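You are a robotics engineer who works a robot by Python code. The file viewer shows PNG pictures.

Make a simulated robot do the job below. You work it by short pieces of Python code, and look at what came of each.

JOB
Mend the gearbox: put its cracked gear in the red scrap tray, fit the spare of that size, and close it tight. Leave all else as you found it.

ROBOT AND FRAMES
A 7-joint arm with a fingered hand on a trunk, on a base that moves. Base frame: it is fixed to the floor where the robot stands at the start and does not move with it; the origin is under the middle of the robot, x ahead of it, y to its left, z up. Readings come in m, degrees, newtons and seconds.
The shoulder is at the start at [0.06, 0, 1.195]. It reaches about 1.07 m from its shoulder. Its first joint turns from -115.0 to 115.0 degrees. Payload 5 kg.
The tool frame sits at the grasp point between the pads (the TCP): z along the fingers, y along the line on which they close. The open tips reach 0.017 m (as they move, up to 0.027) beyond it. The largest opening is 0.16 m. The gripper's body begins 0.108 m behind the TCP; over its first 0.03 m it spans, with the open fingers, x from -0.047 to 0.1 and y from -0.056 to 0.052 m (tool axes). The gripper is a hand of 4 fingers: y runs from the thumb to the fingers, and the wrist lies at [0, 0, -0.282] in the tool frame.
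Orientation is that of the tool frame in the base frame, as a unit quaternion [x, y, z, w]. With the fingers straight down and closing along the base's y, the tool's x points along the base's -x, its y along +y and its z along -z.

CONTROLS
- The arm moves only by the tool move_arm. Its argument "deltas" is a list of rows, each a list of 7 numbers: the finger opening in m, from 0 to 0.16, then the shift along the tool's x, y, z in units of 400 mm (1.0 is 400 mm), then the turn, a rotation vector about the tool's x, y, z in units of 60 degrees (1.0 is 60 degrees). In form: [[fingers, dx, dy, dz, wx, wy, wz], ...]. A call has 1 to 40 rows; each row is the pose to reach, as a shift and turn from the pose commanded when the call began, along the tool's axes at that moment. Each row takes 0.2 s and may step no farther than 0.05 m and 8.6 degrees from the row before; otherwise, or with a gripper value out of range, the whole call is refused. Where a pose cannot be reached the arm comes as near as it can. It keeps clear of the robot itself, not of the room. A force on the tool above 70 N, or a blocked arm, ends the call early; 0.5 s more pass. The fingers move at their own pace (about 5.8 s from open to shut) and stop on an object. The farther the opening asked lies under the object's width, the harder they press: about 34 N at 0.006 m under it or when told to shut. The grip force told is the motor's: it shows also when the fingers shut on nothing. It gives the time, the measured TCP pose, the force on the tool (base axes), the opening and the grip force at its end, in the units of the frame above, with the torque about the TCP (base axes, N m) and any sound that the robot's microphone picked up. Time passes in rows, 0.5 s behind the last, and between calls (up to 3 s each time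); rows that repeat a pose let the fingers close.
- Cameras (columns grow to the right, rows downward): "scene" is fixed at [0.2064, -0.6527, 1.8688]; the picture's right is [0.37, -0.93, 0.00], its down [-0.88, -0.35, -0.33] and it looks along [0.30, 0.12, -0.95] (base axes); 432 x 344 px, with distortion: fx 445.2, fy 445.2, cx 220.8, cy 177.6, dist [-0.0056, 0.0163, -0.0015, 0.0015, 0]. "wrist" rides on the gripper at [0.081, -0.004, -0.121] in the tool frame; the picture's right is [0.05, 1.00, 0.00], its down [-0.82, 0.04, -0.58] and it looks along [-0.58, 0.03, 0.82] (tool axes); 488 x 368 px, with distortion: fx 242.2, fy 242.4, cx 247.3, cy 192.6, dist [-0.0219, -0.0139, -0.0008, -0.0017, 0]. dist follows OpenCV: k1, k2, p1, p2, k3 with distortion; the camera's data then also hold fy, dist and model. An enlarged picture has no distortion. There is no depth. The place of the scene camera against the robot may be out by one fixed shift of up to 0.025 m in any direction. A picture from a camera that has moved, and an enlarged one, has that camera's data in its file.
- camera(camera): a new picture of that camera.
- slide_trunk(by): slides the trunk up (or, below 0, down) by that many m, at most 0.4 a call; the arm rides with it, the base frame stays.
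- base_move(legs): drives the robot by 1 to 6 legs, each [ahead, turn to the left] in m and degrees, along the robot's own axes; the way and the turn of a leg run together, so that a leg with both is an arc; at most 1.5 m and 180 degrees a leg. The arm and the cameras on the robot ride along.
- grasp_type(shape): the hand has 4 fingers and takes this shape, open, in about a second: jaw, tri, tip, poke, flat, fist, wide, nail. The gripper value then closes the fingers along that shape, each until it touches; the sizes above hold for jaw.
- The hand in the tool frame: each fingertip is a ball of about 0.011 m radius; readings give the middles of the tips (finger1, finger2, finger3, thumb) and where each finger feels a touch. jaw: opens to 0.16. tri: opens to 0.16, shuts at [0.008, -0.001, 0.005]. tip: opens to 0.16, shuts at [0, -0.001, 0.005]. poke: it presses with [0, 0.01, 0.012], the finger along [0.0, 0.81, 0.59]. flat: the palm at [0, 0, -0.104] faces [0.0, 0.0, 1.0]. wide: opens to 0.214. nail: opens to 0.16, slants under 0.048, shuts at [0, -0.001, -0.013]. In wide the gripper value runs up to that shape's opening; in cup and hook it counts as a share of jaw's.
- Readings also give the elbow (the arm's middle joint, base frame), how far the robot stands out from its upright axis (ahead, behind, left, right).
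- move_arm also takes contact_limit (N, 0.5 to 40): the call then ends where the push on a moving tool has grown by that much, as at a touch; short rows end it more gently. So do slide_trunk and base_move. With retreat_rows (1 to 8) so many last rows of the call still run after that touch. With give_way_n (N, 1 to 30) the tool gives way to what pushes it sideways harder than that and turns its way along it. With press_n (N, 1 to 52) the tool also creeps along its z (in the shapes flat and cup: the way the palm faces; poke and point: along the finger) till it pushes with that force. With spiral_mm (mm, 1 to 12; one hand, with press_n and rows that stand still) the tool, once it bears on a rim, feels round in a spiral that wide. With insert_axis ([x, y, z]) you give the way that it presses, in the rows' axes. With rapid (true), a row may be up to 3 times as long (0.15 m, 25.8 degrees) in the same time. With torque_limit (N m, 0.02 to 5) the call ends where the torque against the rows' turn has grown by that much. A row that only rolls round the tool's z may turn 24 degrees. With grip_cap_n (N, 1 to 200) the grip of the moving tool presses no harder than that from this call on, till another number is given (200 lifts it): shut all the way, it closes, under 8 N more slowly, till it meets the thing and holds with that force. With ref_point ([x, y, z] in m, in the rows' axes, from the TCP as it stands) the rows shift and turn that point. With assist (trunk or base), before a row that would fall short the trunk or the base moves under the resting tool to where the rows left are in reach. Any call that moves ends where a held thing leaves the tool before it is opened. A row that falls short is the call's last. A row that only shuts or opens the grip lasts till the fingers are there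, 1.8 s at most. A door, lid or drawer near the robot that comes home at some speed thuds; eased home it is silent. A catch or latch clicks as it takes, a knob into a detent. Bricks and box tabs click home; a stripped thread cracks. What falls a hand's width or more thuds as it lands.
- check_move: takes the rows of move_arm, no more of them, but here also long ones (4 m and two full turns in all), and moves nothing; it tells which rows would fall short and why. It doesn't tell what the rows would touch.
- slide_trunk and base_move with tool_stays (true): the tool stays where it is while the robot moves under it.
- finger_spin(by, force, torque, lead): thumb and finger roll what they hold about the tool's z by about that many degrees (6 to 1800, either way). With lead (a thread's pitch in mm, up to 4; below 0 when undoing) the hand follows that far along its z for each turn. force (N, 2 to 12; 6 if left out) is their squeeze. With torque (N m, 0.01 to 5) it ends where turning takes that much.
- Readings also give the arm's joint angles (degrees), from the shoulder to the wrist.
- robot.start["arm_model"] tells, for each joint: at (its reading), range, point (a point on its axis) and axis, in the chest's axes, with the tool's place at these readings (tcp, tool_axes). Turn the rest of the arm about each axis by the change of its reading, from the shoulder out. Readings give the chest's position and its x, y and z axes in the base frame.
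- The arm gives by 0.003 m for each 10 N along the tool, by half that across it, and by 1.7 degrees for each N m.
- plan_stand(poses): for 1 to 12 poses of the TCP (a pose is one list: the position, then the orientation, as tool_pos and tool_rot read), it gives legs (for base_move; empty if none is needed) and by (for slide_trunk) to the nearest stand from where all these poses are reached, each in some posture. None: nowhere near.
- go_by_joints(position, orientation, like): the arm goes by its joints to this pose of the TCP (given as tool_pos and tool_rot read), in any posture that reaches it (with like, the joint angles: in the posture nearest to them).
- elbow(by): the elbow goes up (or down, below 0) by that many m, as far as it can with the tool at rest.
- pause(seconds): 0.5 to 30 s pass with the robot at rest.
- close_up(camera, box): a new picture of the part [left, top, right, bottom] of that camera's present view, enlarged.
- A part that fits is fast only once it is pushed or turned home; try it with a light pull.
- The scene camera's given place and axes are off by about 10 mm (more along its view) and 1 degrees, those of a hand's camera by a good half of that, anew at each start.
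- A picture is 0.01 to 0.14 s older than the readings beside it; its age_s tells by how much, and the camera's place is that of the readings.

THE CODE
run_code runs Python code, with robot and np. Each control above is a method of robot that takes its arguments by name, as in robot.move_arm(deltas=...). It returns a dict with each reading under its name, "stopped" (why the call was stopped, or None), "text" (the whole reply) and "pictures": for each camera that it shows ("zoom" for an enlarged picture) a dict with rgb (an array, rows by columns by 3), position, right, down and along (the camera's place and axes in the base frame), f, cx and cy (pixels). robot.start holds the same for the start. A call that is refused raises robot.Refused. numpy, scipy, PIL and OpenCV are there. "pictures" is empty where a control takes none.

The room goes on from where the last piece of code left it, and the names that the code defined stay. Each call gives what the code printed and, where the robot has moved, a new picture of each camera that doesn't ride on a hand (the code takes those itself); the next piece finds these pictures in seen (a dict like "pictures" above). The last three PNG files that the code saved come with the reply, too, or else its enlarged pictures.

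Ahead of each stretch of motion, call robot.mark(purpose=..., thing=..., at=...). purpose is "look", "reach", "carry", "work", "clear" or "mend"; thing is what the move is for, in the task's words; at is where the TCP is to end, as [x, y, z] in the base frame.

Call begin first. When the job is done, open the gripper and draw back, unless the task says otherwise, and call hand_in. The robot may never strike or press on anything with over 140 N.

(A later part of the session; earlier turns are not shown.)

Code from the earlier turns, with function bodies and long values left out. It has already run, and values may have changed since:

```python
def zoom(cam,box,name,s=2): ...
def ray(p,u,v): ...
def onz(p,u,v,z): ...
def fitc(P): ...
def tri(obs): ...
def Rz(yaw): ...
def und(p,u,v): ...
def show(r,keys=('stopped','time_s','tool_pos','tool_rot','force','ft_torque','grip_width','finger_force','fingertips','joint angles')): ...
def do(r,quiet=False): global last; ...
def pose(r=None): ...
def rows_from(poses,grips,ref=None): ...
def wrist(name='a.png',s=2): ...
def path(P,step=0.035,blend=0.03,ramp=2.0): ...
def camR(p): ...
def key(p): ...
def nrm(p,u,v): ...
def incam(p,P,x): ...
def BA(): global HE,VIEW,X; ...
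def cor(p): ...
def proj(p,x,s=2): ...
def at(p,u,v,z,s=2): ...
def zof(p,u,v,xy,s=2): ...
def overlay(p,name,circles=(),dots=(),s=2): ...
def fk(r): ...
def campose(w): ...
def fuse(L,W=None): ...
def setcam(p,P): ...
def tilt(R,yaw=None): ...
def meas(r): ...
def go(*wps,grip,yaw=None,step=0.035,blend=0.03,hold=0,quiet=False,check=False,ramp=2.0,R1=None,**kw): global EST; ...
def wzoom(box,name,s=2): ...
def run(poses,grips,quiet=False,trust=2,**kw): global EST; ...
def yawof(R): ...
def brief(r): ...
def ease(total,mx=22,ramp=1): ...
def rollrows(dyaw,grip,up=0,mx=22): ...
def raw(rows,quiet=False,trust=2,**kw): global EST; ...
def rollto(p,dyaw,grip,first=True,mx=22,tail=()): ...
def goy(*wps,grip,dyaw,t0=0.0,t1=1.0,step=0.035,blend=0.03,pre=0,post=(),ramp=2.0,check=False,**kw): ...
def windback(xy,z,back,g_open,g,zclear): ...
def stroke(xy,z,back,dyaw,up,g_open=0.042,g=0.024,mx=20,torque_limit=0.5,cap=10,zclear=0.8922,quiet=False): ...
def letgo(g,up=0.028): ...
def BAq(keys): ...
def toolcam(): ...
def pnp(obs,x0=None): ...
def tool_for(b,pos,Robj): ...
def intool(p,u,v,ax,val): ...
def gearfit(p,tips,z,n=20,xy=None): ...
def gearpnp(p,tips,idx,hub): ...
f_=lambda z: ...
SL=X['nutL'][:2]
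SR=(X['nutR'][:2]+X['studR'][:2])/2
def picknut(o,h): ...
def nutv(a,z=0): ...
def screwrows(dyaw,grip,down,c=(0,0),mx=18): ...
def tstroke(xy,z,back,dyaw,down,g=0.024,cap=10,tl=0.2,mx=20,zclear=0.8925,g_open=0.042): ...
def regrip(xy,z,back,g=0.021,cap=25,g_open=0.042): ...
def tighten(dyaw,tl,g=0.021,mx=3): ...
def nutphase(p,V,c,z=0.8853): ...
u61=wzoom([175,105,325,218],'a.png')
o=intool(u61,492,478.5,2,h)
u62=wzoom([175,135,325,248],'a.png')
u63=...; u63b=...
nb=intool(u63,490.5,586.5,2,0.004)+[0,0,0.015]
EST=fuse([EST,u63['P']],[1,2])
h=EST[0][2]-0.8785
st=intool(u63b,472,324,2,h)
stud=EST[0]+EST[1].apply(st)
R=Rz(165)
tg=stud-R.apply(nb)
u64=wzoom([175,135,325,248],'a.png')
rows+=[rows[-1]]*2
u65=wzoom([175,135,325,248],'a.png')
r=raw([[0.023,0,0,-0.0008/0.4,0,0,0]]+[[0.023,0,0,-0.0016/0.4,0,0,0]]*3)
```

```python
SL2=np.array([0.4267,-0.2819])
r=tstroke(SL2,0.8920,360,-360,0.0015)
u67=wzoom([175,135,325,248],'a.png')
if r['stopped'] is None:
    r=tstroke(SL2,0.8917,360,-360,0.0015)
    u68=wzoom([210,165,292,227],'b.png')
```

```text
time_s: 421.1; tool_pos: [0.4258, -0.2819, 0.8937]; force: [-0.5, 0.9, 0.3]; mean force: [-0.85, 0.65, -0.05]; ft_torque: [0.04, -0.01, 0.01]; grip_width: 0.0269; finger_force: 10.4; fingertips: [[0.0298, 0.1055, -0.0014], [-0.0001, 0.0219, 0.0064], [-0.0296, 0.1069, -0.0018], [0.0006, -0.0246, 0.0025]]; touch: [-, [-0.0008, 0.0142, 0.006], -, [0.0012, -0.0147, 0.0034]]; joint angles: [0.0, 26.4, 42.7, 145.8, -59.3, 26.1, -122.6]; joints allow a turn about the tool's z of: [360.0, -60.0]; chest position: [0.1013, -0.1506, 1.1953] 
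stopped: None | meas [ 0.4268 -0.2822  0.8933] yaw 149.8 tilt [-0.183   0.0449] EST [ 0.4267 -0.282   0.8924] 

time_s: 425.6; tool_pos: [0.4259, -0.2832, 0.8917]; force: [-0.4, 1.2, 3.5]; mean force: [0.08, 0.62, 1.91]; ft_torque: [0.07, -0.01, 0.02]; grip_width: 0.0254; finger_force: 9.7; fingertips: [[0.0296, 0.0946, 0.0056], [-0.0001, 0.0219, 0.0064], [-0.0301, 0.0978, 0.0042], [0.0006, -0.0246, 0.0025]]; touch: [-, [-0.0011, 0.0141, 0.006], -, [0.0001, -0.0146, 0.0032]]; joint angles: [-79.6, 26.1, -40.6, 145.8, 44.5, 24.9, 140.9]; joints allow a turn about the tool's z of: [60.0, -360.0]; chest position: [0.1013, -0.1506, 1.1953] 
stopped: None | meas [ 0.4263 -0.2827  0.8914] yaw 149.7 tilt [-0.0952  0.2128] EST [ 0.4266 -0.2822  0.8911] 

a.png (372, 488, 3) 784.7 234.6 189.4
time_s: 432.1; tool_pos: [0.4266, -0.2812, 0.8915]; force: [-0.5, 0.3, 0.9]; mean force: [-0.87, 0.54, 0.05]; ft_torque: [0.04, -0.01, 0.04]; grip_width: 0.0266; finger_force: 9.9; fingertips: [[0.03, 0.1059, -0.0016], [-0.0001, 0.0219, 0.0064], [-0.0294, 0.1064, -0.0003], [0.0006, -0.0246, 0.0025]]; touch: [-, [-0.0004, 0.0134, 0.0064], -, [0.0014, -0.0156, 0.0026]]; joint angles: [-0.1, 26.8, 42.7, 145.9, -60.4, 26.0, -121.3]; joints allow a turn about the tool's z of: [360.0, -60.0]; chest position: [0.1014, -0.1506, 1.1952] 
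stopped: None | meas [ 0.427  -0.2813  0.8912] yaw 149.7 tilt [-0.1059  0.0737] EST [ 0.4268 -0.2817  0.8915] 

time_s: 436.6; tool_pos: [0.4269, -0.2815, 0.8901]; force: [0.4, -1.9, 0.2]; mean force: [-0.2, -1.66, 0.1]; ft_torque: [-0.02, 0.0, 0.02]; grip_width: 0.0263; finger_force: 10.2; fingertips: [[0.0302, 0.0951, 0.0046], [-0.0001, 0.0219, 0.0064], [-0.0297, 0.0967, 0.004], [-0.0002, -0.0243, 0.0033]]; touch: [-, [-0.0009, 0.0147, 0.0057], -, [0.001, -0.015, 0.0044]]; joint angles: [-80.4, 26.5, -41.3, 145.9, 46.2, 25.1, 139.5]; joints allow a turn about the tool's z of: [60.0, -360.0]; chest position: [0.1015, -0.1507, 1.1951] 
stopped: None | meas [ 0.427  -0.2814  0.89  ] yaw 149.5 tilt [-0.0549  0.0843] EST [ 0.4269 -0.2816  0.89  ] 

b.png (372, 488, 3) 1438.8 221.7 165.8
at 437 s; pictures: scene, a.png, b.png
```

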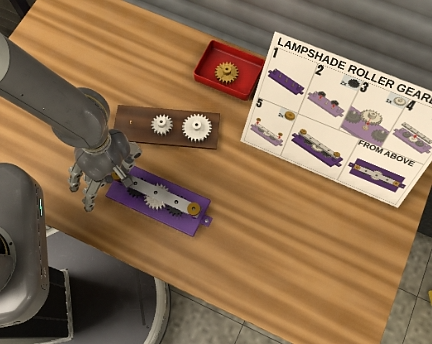

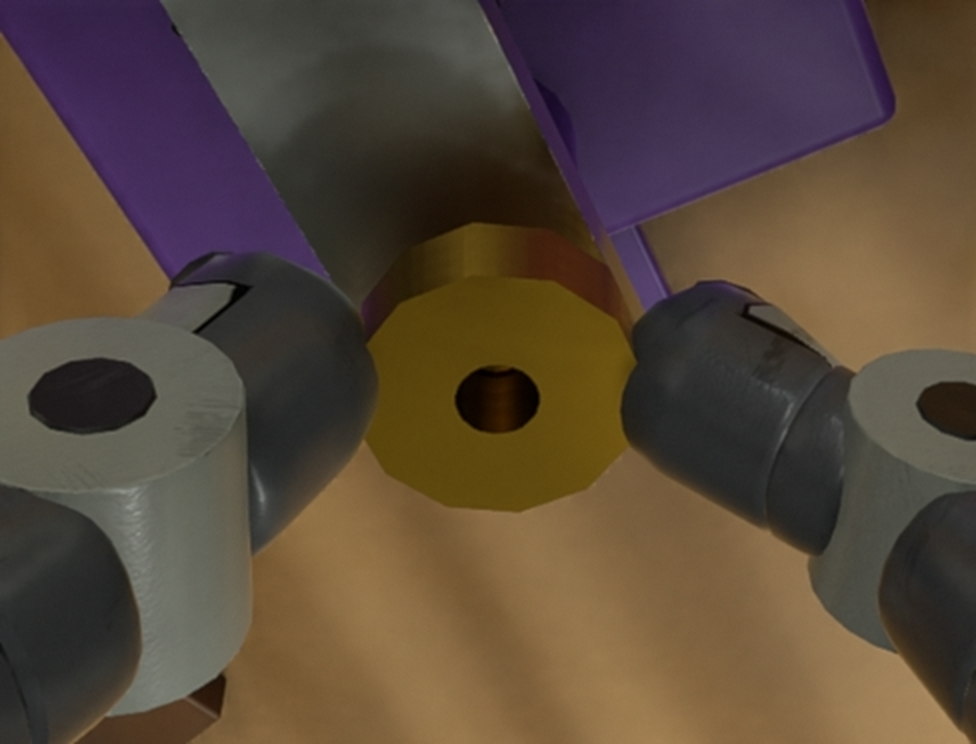

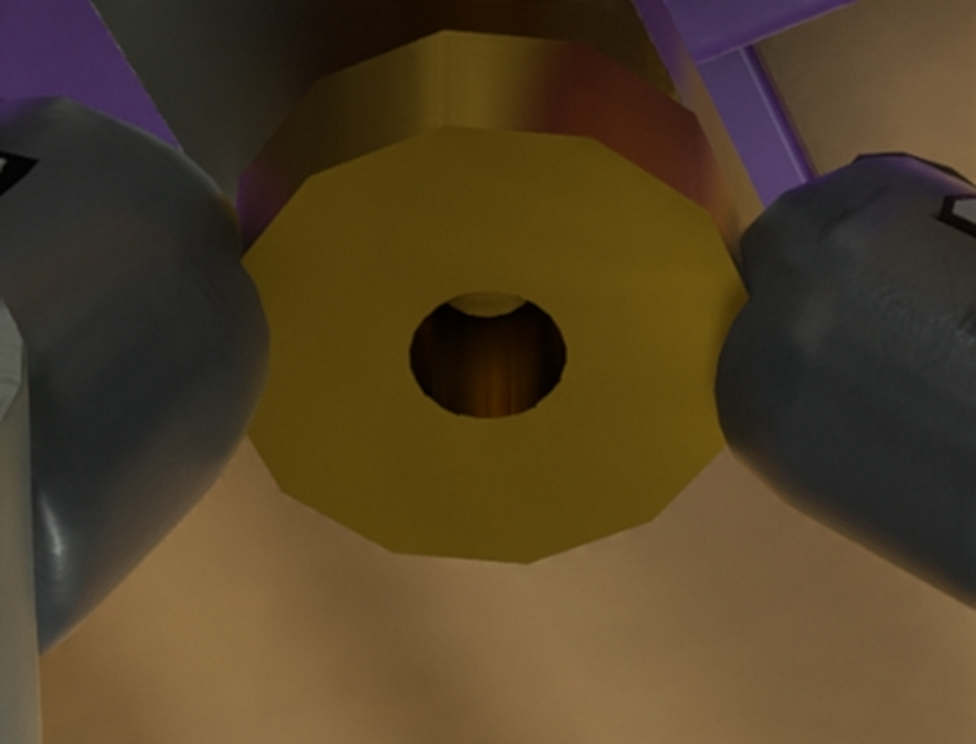

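```python
r=tstroke(SL2,0.8906,360,-350,0.0008,tl=0.16,mx=12)
u69=wzoom([210,165,292,227],'b.png')
```

```text
time_s: 443.1; tool_pos: [0.4272, -0.2811, 0.8903]; force: [-1.4, 0.9, 0.4]; mean force: [-1.37, 0.62, 0.01]; ft_torque: [0.04, 0.03, 0.04]; grip_width: 0.0259; finger_force: 10.2; fingertips: [[0.0305, 0.1057, -0.0014], [-0.0001, 0.0219, 0.0064], [-0.0297, 0.108, -0.0016], [-0.0003, -0.0253, 0.0029]]; touch: [-, [-0.0006, 0.0143, 0.0054], -, [0.0014, -0.0153, 0.0031]]; joint angles: [-1.2, 26.6, 41.6, 145.9, -59.7, 25.5, -121.7]; joints allow a turn about the tool's z of: [360.0, -60.0]; chest position: [0.1013, -0.1506, 1.1952] 
stopped: None | meas [ 0.4271 -0.2811  0.8902] yaw 149.8 tilt [-0.1691  0.0765] EST [ 0.4268 -0.2816  0.8905] 

time_s: 449.9; tool_pos: [0.4274, -0.2819, 0.8897]; force: [-1.3, 2.7, -0.3]; mean force: [-1.35, 2.5, 0.37]; ft_torque: [0.04, 0.04, 0.01]; grip_width: 0.0255; finger_force: 9.9; fingertips: [[0.0302, 0.0943, 0.0043], [-0.0001, 0.0219, 0.0064], [-0.0306, 0.1007, 0.0018], [-0.0003, -0.0253, 0.0029]]; touch: [-, [-0.0007, 0.0148, 0.0057], -, [0.0013, -0.0141, 0.0039]]; joint angles: [-78.1, 25.9, -38.9, 145.6, 43.3, 24.3, 132.5]; joints allow a turn about the tool's z of: [70.0, -360.0]; chest position: [0.1015, -0.1505, 1.1951] 
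stopped: None | meas [ 0.4275 -0.2818  0.8897] yaw 159.6 tilt [-0.124   0.3168] EST [ 0.427  -0.2817  0.8897] 

b.png (372, 488, 3) 1438.8 221.7 165.8
at 450 s; pictures: scene, b.png
```

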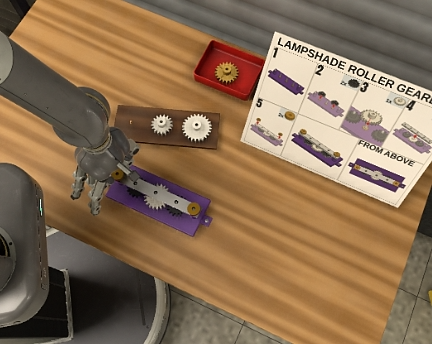

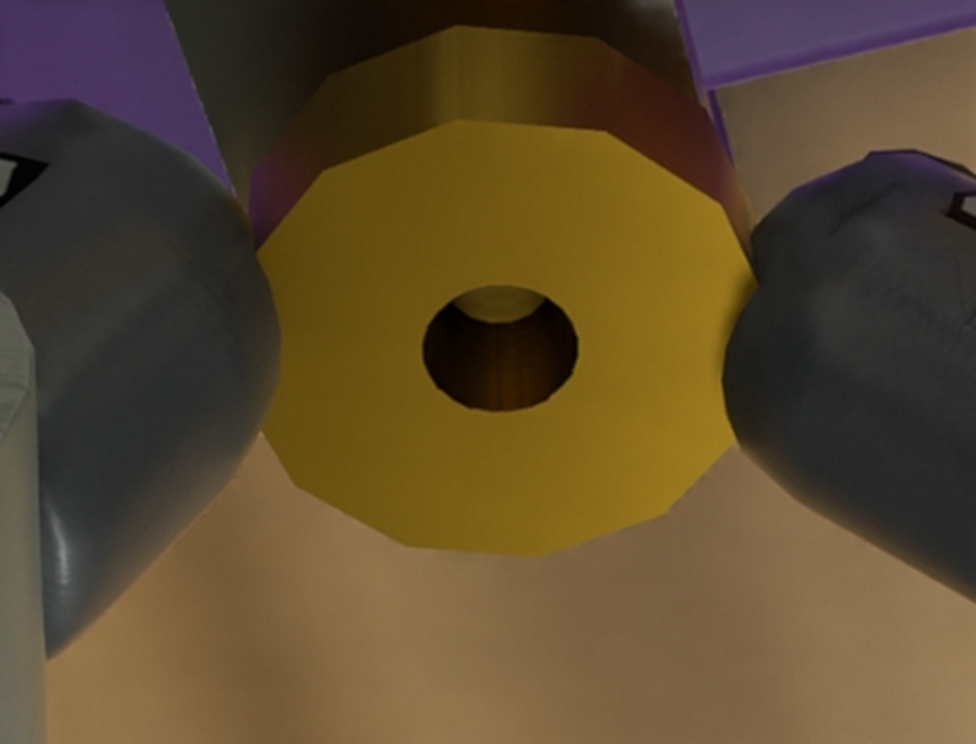

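```python
print(nutphase(u69,[(323,170),(458,120),(605,130),(720,205),(666,513),(542,555),(406,545),(294,484)],(500.5,347.5)))
r=regrip(SL2,0.8857,48,g=0.016,cap=36)
u70=wzoom([210,165,292,227],'a.png')
r=tighten(-56,0.55,g=0.016)
u71=wzoom([210,165,292,227],'b.png')
```

```text
21.85437849144462
time_s: 454.6; tool_pos: [0.4261, -0.282, 0.8852]; force: [0.1, 0.8, 0.7]; mean force: [-0.5, 0.26, 0.08]; ft_torque: [-0.07, 0.1, -0.07]; grip_width: 0.0265; finger_force: 34.4; fingertips: [[0.0302, 0.0943, 0.0043], [-0.0002, 0.0215, 0.0051], [-0.03, 0.0947, 0.004], [-0.0009, -0.0242, 0.0027]]; touch: [-, [0.0006, 0.0157, 0.0067], -, [-0.0008, -0.0142, 0.0027]]; joint angles: [-65.5, 23.7, -25.6, 145.4, 31.8, 19.1, 97.4]; joints allow a turn about the tool's z of: [120.0, -360.0]; chest position: [0.1016, -0.1506, 1.1951] 
stopped: None | meas [ 0.427  -0.2822  0.885 ] yaw -152.3 tilt [-0.1761  0.4984] EST [ 0.4268 -0.282   0.8855] 

a.png (372, 488, 3) 1438.8 221.7 165.8
time_s: 459.1; tool_pos: [0.4258, -0.2817, 0.8854]; force: [-0.9, -0.9, -1.5]; mean force: [-0.78, -0.42, -1.03]; ft_torque: [0.01, 0.11, 0.2]; grip_width: 0.0263; finger_force: 33.8; fingertips: [[0.0302, 0.0943, 0.0043], [-0.0002, 0.0215, 0.0051], [-0.0302, 0.0943, 0.0041], [-0.0003, -0.0235, 0.0034]]; touch: [-, [0.0, 0.014, 0.0051], -, [0.0002, -0.0145, 0.0034]]; joint angles: [-78.6, 27.2, -39.4, 145.7, 47.2, 24.3, 136.4]; joints allow a turn about the tool's z of: [60.0, -360.0]; chest position: [0.1015, -0.1509, 1.1951] 
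stopped: None | meas [ 0.4262 -0.2819  0.885 ] yaw 152.1 tilt [-0.0807  0.3353] EST [ 0.4266 -0.282   0.8852] 

b.png (372, 488, 3) 1438.8 221.7 165.8
at 459 s; pictures: scene, a.png, b.png
```

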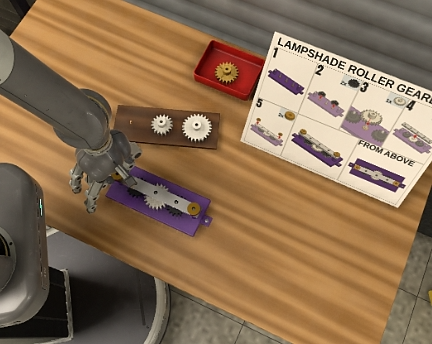

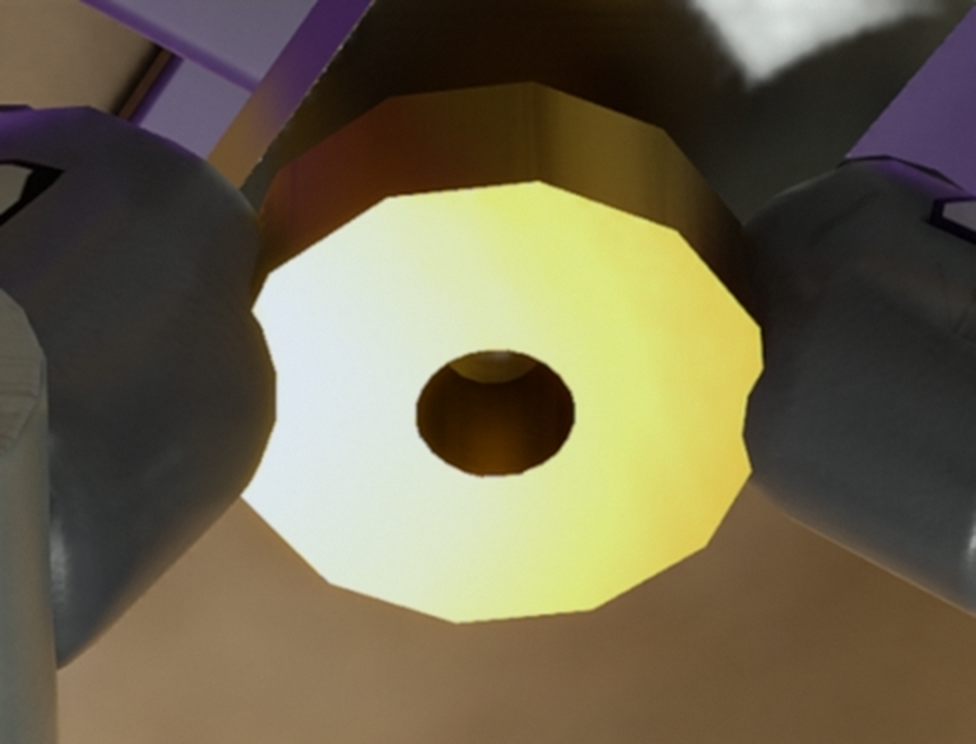

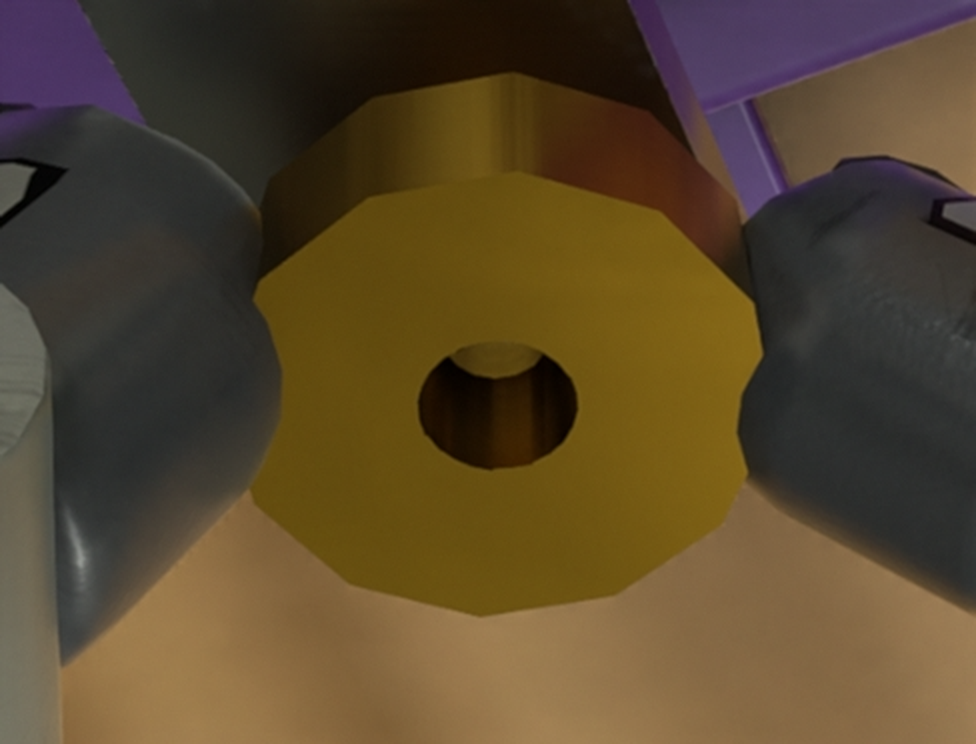

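```python
print(nutphase(u70,[(269,273),(388,198),(540,181),(678,230),(707,546),(594,610),(458,623),(331,583)],(496,413)),nutphase(u71,[(367,197),(515,171),(660,211),(617,594),(483,617),(350,585),(724,522)],(498,404.5)))
r=regrip(SL2,0.8855,44,g=0.016,cap=36)
r=tighten(-26,0.55,g=0.016,mx=2)
u72=wzoom([210,165,292,227],'b.png')
```

```text
22.773691174398383 2.075364163533702
time_s: 463.2; tool_pos: [0.4261, -0.2807, 0.8866]; force: [0.1, 0.3, -0.1]; mean force: [-0.16, 0.33, -0.07]; ft_torque: [-0.04, 0.06, -0.09]; grip_width: 0.0257; finger_force: 33.8; fingertips: [[0.0293, 0.1082, -0.0003], [-0.0002, 0.0215, 0.0051], [-0.0298, 0.1021, 0.0023], [0.0, -0.0237, 0.0032]]; touch: [-, [0.001, 0.014, 0.0049], -, [-0.0013, -0.015, 0.0029]]; joint angles: [-68.7, 23.9, -28.7, 145.9, 36.2, 19.3, 105.5]; joints allow a turn about the tool's z of: [110.0, -360.0]; chest position: [0.1015, -0.1506, 1.1952] 
stopped: None | meas [ 0.4268 -0.2812  0.8862] yaw -164.3 tilt [-0.2741  0.0686] EST [ 0.4267 -0.2817  0.8857] 

time_s: 467.7; tool_pos: [0.4263, -0.2811, 0.8869]; force: [-1.1, 1.6, -0.6]; mean force: [-0.6, 1.81, 0.38]; ft_torque: [-0.02, 0.09, 0.4]; grip_width: 0.0252; finger_force: 34.2; fingertips: [[0.0296, 0.096, 0.0036], [-0.0002, 0.0215, 0.0051], [-0.0298, 0.0947, 0.0042], [0.0, -0.0237, 0.0032]]; touch: [-, [-0.0015, 0.0137, 0.0053], -, [0.0013, -0.0154, 0.0037]]; joint angles: [-74.5, 25.6, -35.2, 145.7, 42.6, 22.4, 122.8]; joints allow a turn about the tool's z of: [80.0, -360.0]; chest position: [0.1014, -0.1504, 1.1952] 
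stopped: None | meas [ 0.4265 -0.2816  0.8864] yaw 170.7 tilt [-0.0542  0.2676] EST [ 0.4266 -0.2816  0.8858] 

b.png (372, 488, 3) 1438.8 221.7 165.8
at 468 s; pictures: scene, b.png
```

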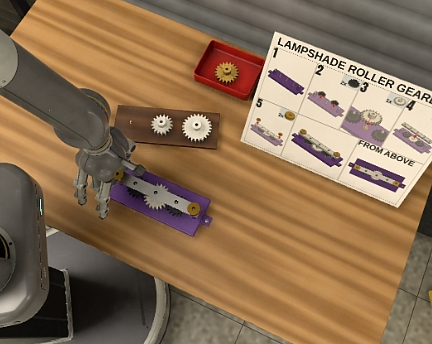

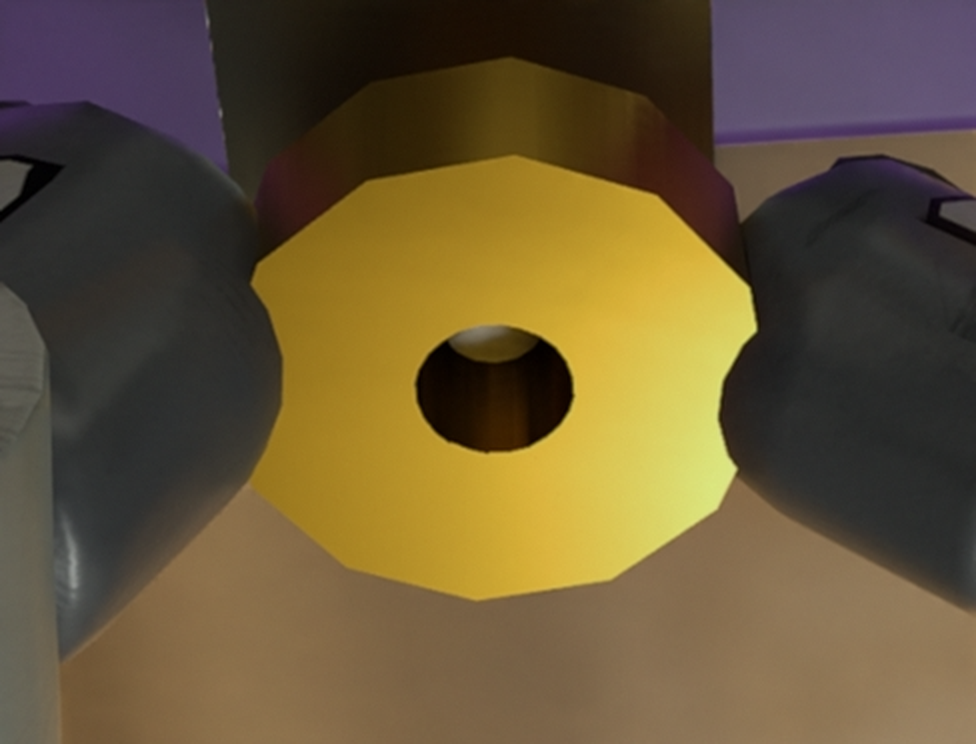

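```python
print(nutphase(u72,[(365,181),(515,155),(658,195),(612,579),(479,600),(348,568),(718,509)],(494.5,388.5)))
robot.mark(purpose='clear',thing='left thumb nut',at=[*SL,0.90])
r=raw([[0.044,0,0,0,0,0,0]]*2+[[0.044,0,0,-d/0.4,0,0,0] for d in (0.004,0.016)],quiet=True)
u73=wzoom([205,145,297,214],'c.png')
robot.mark(purpose='reach',thing='right thumb nut',at=[*SR,0.886])
q=np.array([0.4188,-0.4816])
r=goy([*SL,0.922],[*q,0.922],[*q,0.897],grip=0.044,dyaw=204-yawof(EST[1]),t0=0.1,t1=0.85,step=0.025,blend=0.012)
r=goy([*q,0.8858],grip=0.044,dyaw=0,step=0.006,post=(0.016,)*3,grip_cap_n=36)
u74=wzoom([210,165,292,227],'a.png')
```

```text
20.31880816492752
c.png (372, 488, 3) 1282.9 224.1 255.6
time_s: 473.3; tool_pos: [0.4181, -0.4814, 0.8972]; force: [0.0, -0.2, -0.5]; ft_torque: [0.04, 0.02, -0.01]; grip_width: 0.045; finger_force: 0.1; fingertips: [[0.0303, 0.1241, -0.0154], [-0.0002, 0.0314, 0.0056], [-0.0298, 0.125, -0.0156], [0.0, -0.0348, 0.0039]]; joint angles: [-39.7, 30.1, -31.2, 130.3, 26.2, 31.9, 72.7]; joints allow a turn about the tool's z of: [160.0, -320.0]; chest position: [0.1014, -0.1506, 1.1952] 
stopped: None | meas [ 0.4182 -0.4816  0.8975] yaw -156.3 tilt [-0.0232 -0.0694] EST [ 0.4186 -0.4816  0.8972] 

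time_s: 476.0; tool_pos: [0.4173, -0.4824, 0.886]; force: [-1.1, 1.6, 0.4]; mean force: [0.0, 1.02, 0.14]; ft_torque: [-0.02, 0.03, -0.11]; grip_width: 0.0246; finger_force: 34.0; fingertips: [[0.0303, 0.1035, 0.0009], [0.0003, 0.0197, 0.0062], [-0.0304, 0.1036, 0.0013], [0.0004, -0.0252, 0.0029]]; touch: [-, [0.0012, 0.0127, 0.0066], -, [0.0004, -0.0164, 0.0033]]; joint angles: [-38.3, 31.7, -29.5, 130.2, 28.4, 30.2, 71.9]; joints allow a turn about the tool's z of: [150.0, -320.0]; chest position: [0.1014, -0.1505, 1.1952] 
stopped: None | meas [ 0.4177 -0.4818  0.8857] yaw -156.5 tilt [0.0124 0.0222] EST [ 0.4184 -0.4817  0.8858] 

a.png (372, 488, 3) 1438.8 221.7 165.8
at 476 s; pictures: scene, c.png, a.png
```

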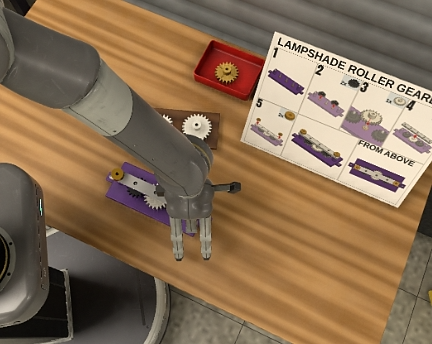

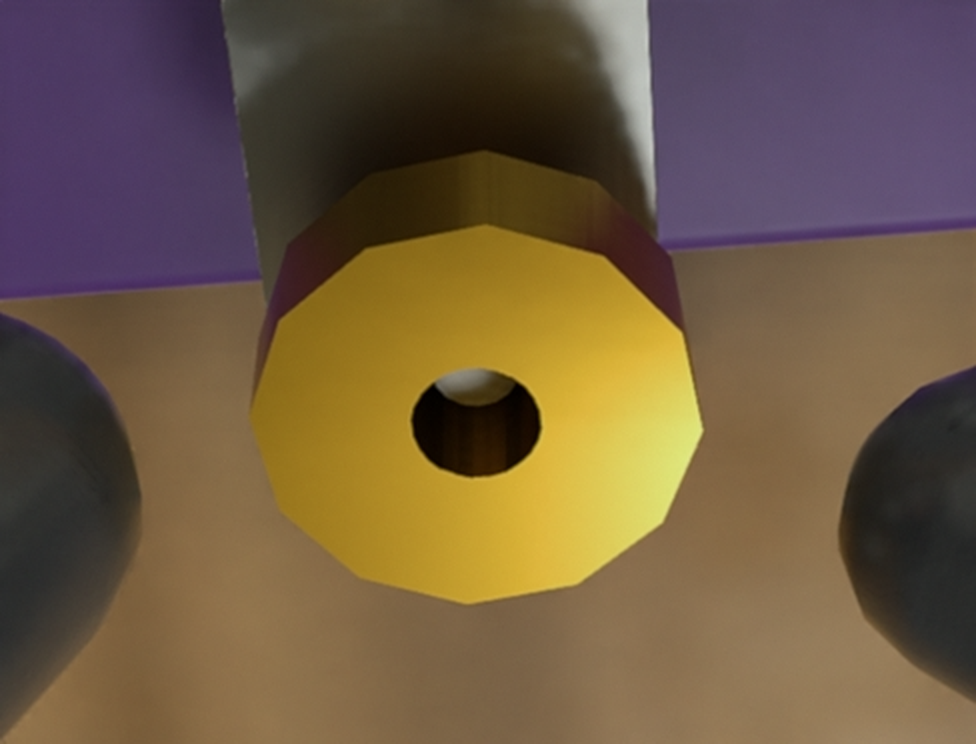

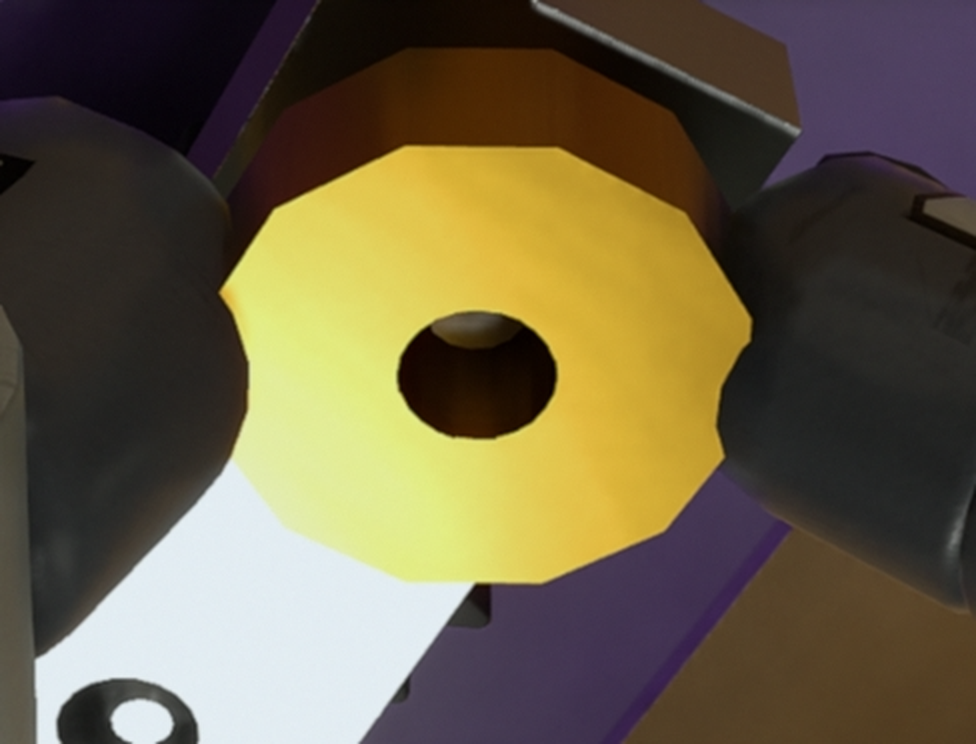

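```python
print(nutphase(u74,[(273,210),(406,145),(558,147),(686,212),(665,531),(544,583),(404,582),(283,524)],(477.5,375)))
o=intool(u74,477.5,375,2,0.0005); print(o)
robot.mark(purpose='work',thing='right thumb nut (final tightening)',at=[*SR,0.886])
rows=screwrows(-24,0.016,0.0001,c=(o[0],o[1]),mx=2); rows+=[rows[-1]]*2
r=raw(rows,torque_limit=0.55)
u75=wzoom([210,165,292,227],'b.png')
```

```text
10.908351610830245
[ 0.0009 -0.0006  0.0005]
time_s: 480.8; tool_pos: [0.4176, -0.4813, 0.8853]; force: [-0.5, 0.5, 0.4]; mean force: [-0.45, 0.12, 0.1]; ft_torque: [-0.04, 0.1, 0.35]; grip_width: 0.0242; finger_force: 33.8; fingertips: [[0.0304, 0.0938, 0.0046], [0.0003, 0.0197, 0.0062], [-0.0302, 0.0952, 0.005], [0.0, -0.0246, 0.0026]]; touch: [-, [-0.0006, 0.0133, 0.0062], -, [0.0, -0.015, 0.0035]]; joint angles: [-43.8, 33.6, -35.5, 130.1, 34.2, 32.6, 89.2]; joints allow a turn about the tool's z of: [140.0, -350.0]; chest position: [0.1014, -0.1506, 1.1952] 
stopped: None | meas [ 0.4183 -0.4814  0.8852] yaw -179.6 tilt [-0.0938  0.1121] EST [ 0.4186 -0.4814  0.8855] 

b.png (372, 488, 3) 1438.8 221.7 165.8
at 481 s; pictures: scene, b.png
```

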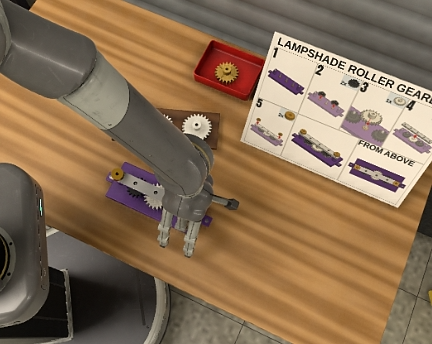

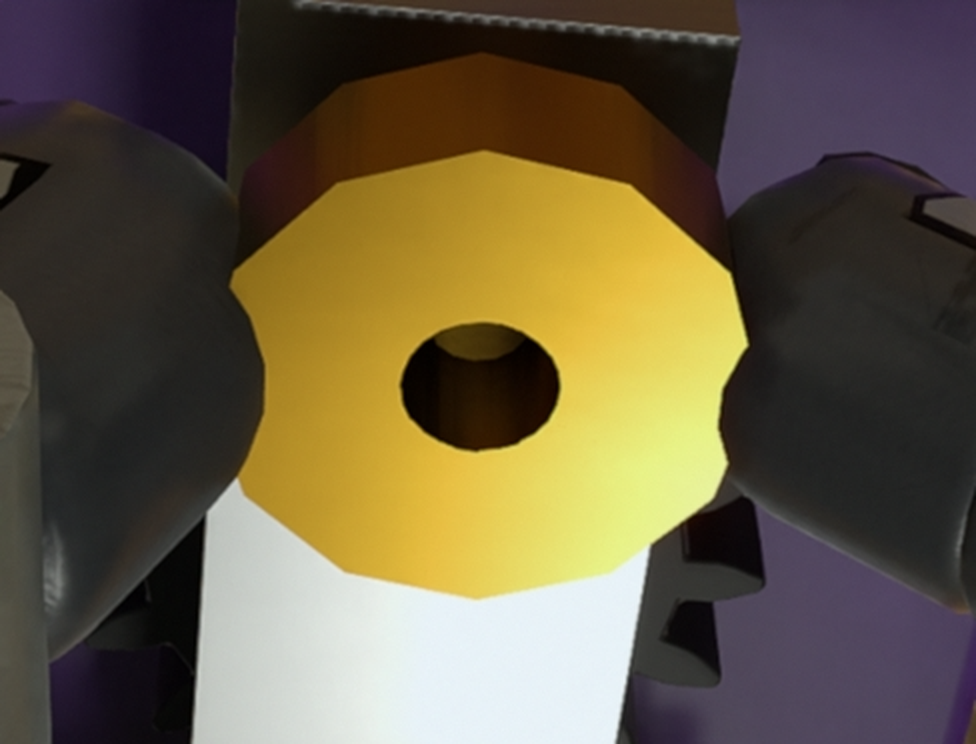

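```python
print(nutphase(u75,[(337,183),(485,150),(631,184),(732,274),(713,499),(611,572),(477,599),(344,571),(244,495)],(480.5,386)))
robot.mark(purpose='clear',thing='gearbox',at=[0.33,-0.60,1.04])
r=raw([[0.046,0,0,0,0,0,0]]*2,quiet=True)
p=EST[0]
r=goy(p+[0,0,0.07],[0.33,-0.60,1.04],grip=lambda t:0.046 if t<0.2 else 0.10,dyaw=0,step=0.025,blend=0.03)
zoom('scene',[100,150,220,245],'a.png'); zoom('scene',[105,30,280,169],'b.png'); wF=wrist('c.png')
```

```text
2.8039013873477816
time_s: 485.4; tool_pos: [0.3294, -0.5978, 1.0403]; force: [0.8, 0.1, -0.4]; ft_torque: [0.02, 0.03, -0.03]; grip_width: 0.0974; finger_force: 0.1; fingertips: [[0.03, 0.1221, -0.0136], [0.0, 0.0597, 0.0069], [-0.0296, 0.1217, -0.0118], [-0.0002, -0.0623, 0.0041]]; joint angles: [-38.6, 20.9, -53.1, 119.5, 6.6, 58.0, 81.3]; joints allow a turn about the tool's z of: [190.0, -270.0]; chest position: [0.1015, -0.1508, 1.1952] 
stopped: None | meas [ 0.3297 -0.5987  1.0403] yaw 179.7 tilt [-0.0309 -0.1262] EST [ 0.3299 -0.5996  1.0401] 

a.png (343, 432, 3) 1599.4 434.8 99.6
b.png (343, 432, 3) 1098.2 285.9 363.8
at 485 s; pictures: scene, a.png, b.png, c.png
```

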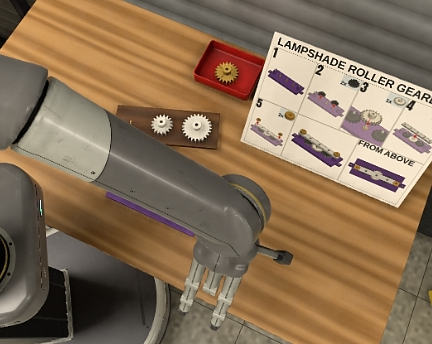

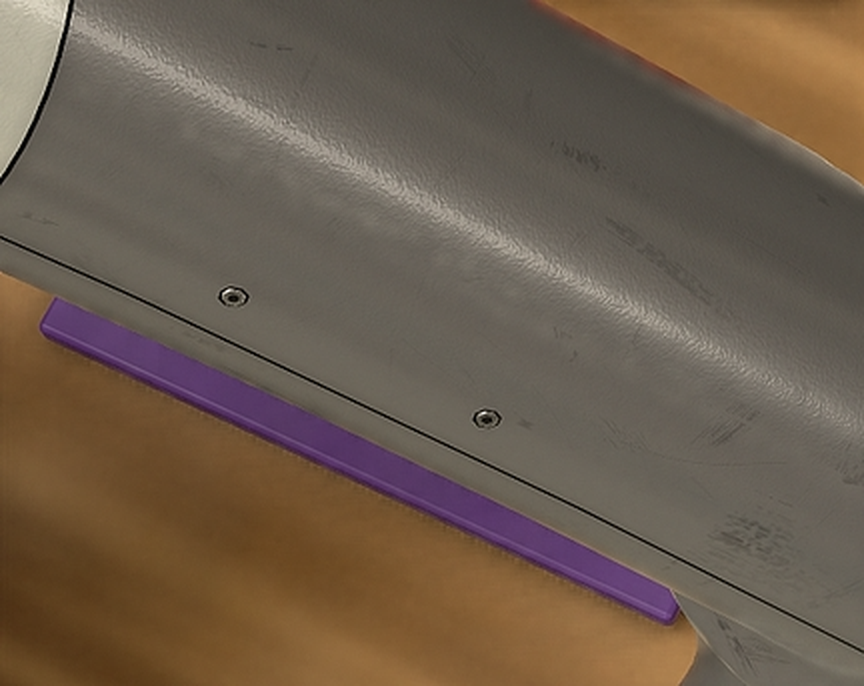

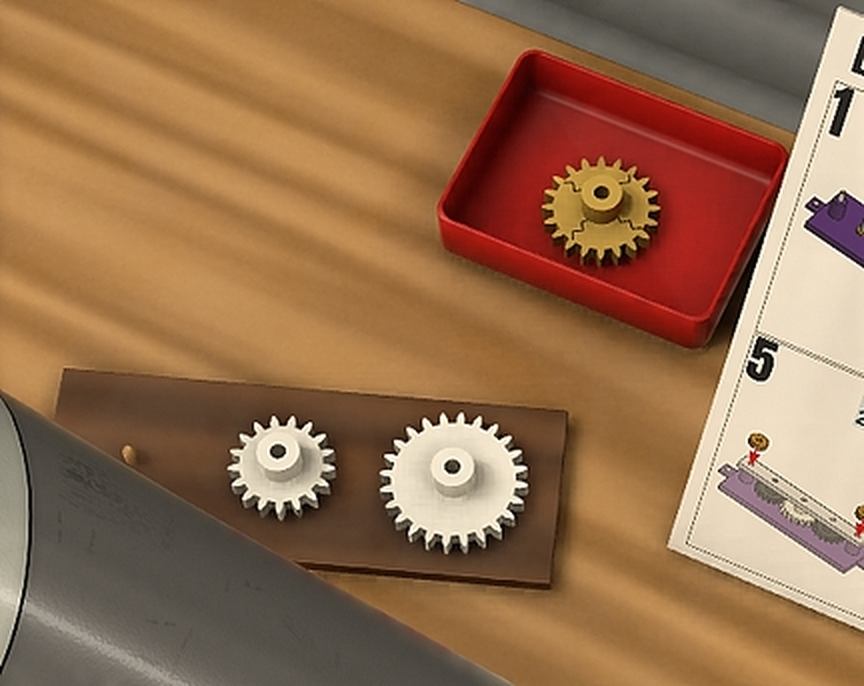

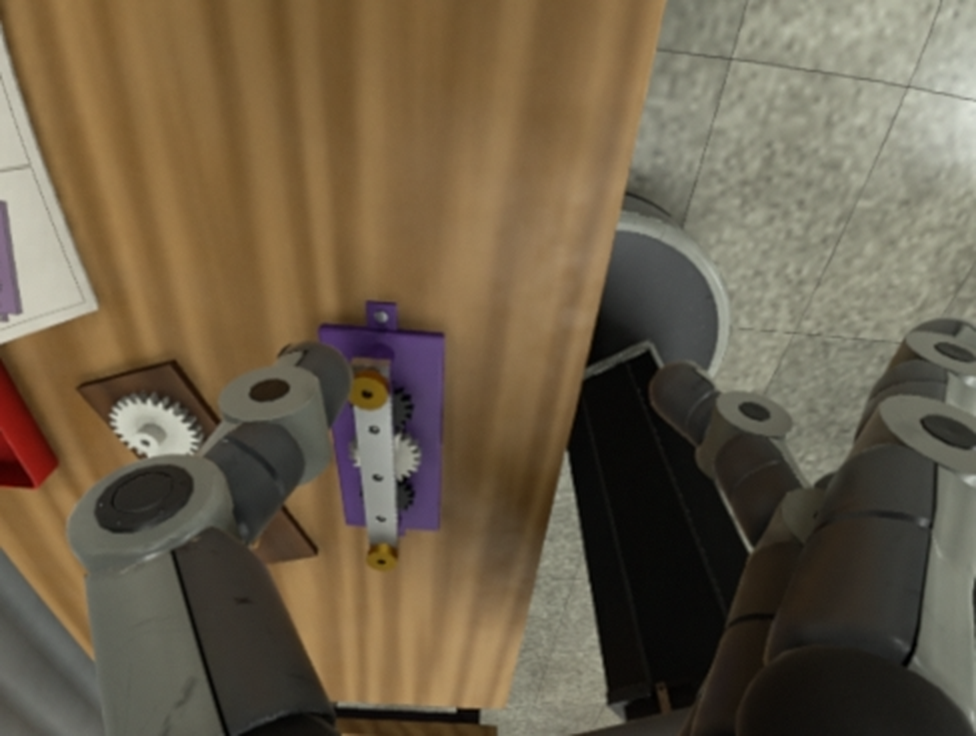

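```python
uF=wzoom([100,150,286,290],'a.png'); overlay(uF,'a.png',dots=[X[k] for k in ('nutL','nutR','hL','hM','hR')])
```

```text
a.png (372, 488, 3) 627.9 386.8 113.6
at 485 s; pictures: a.png
```

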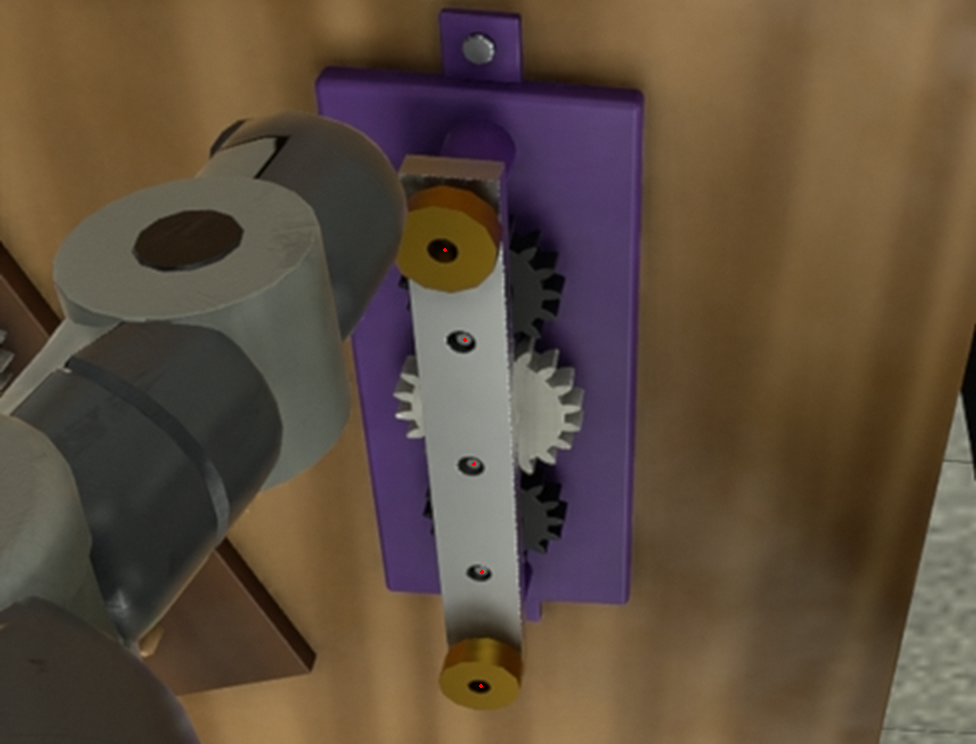

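Request:
hand_in()

```text
Handed in.
```

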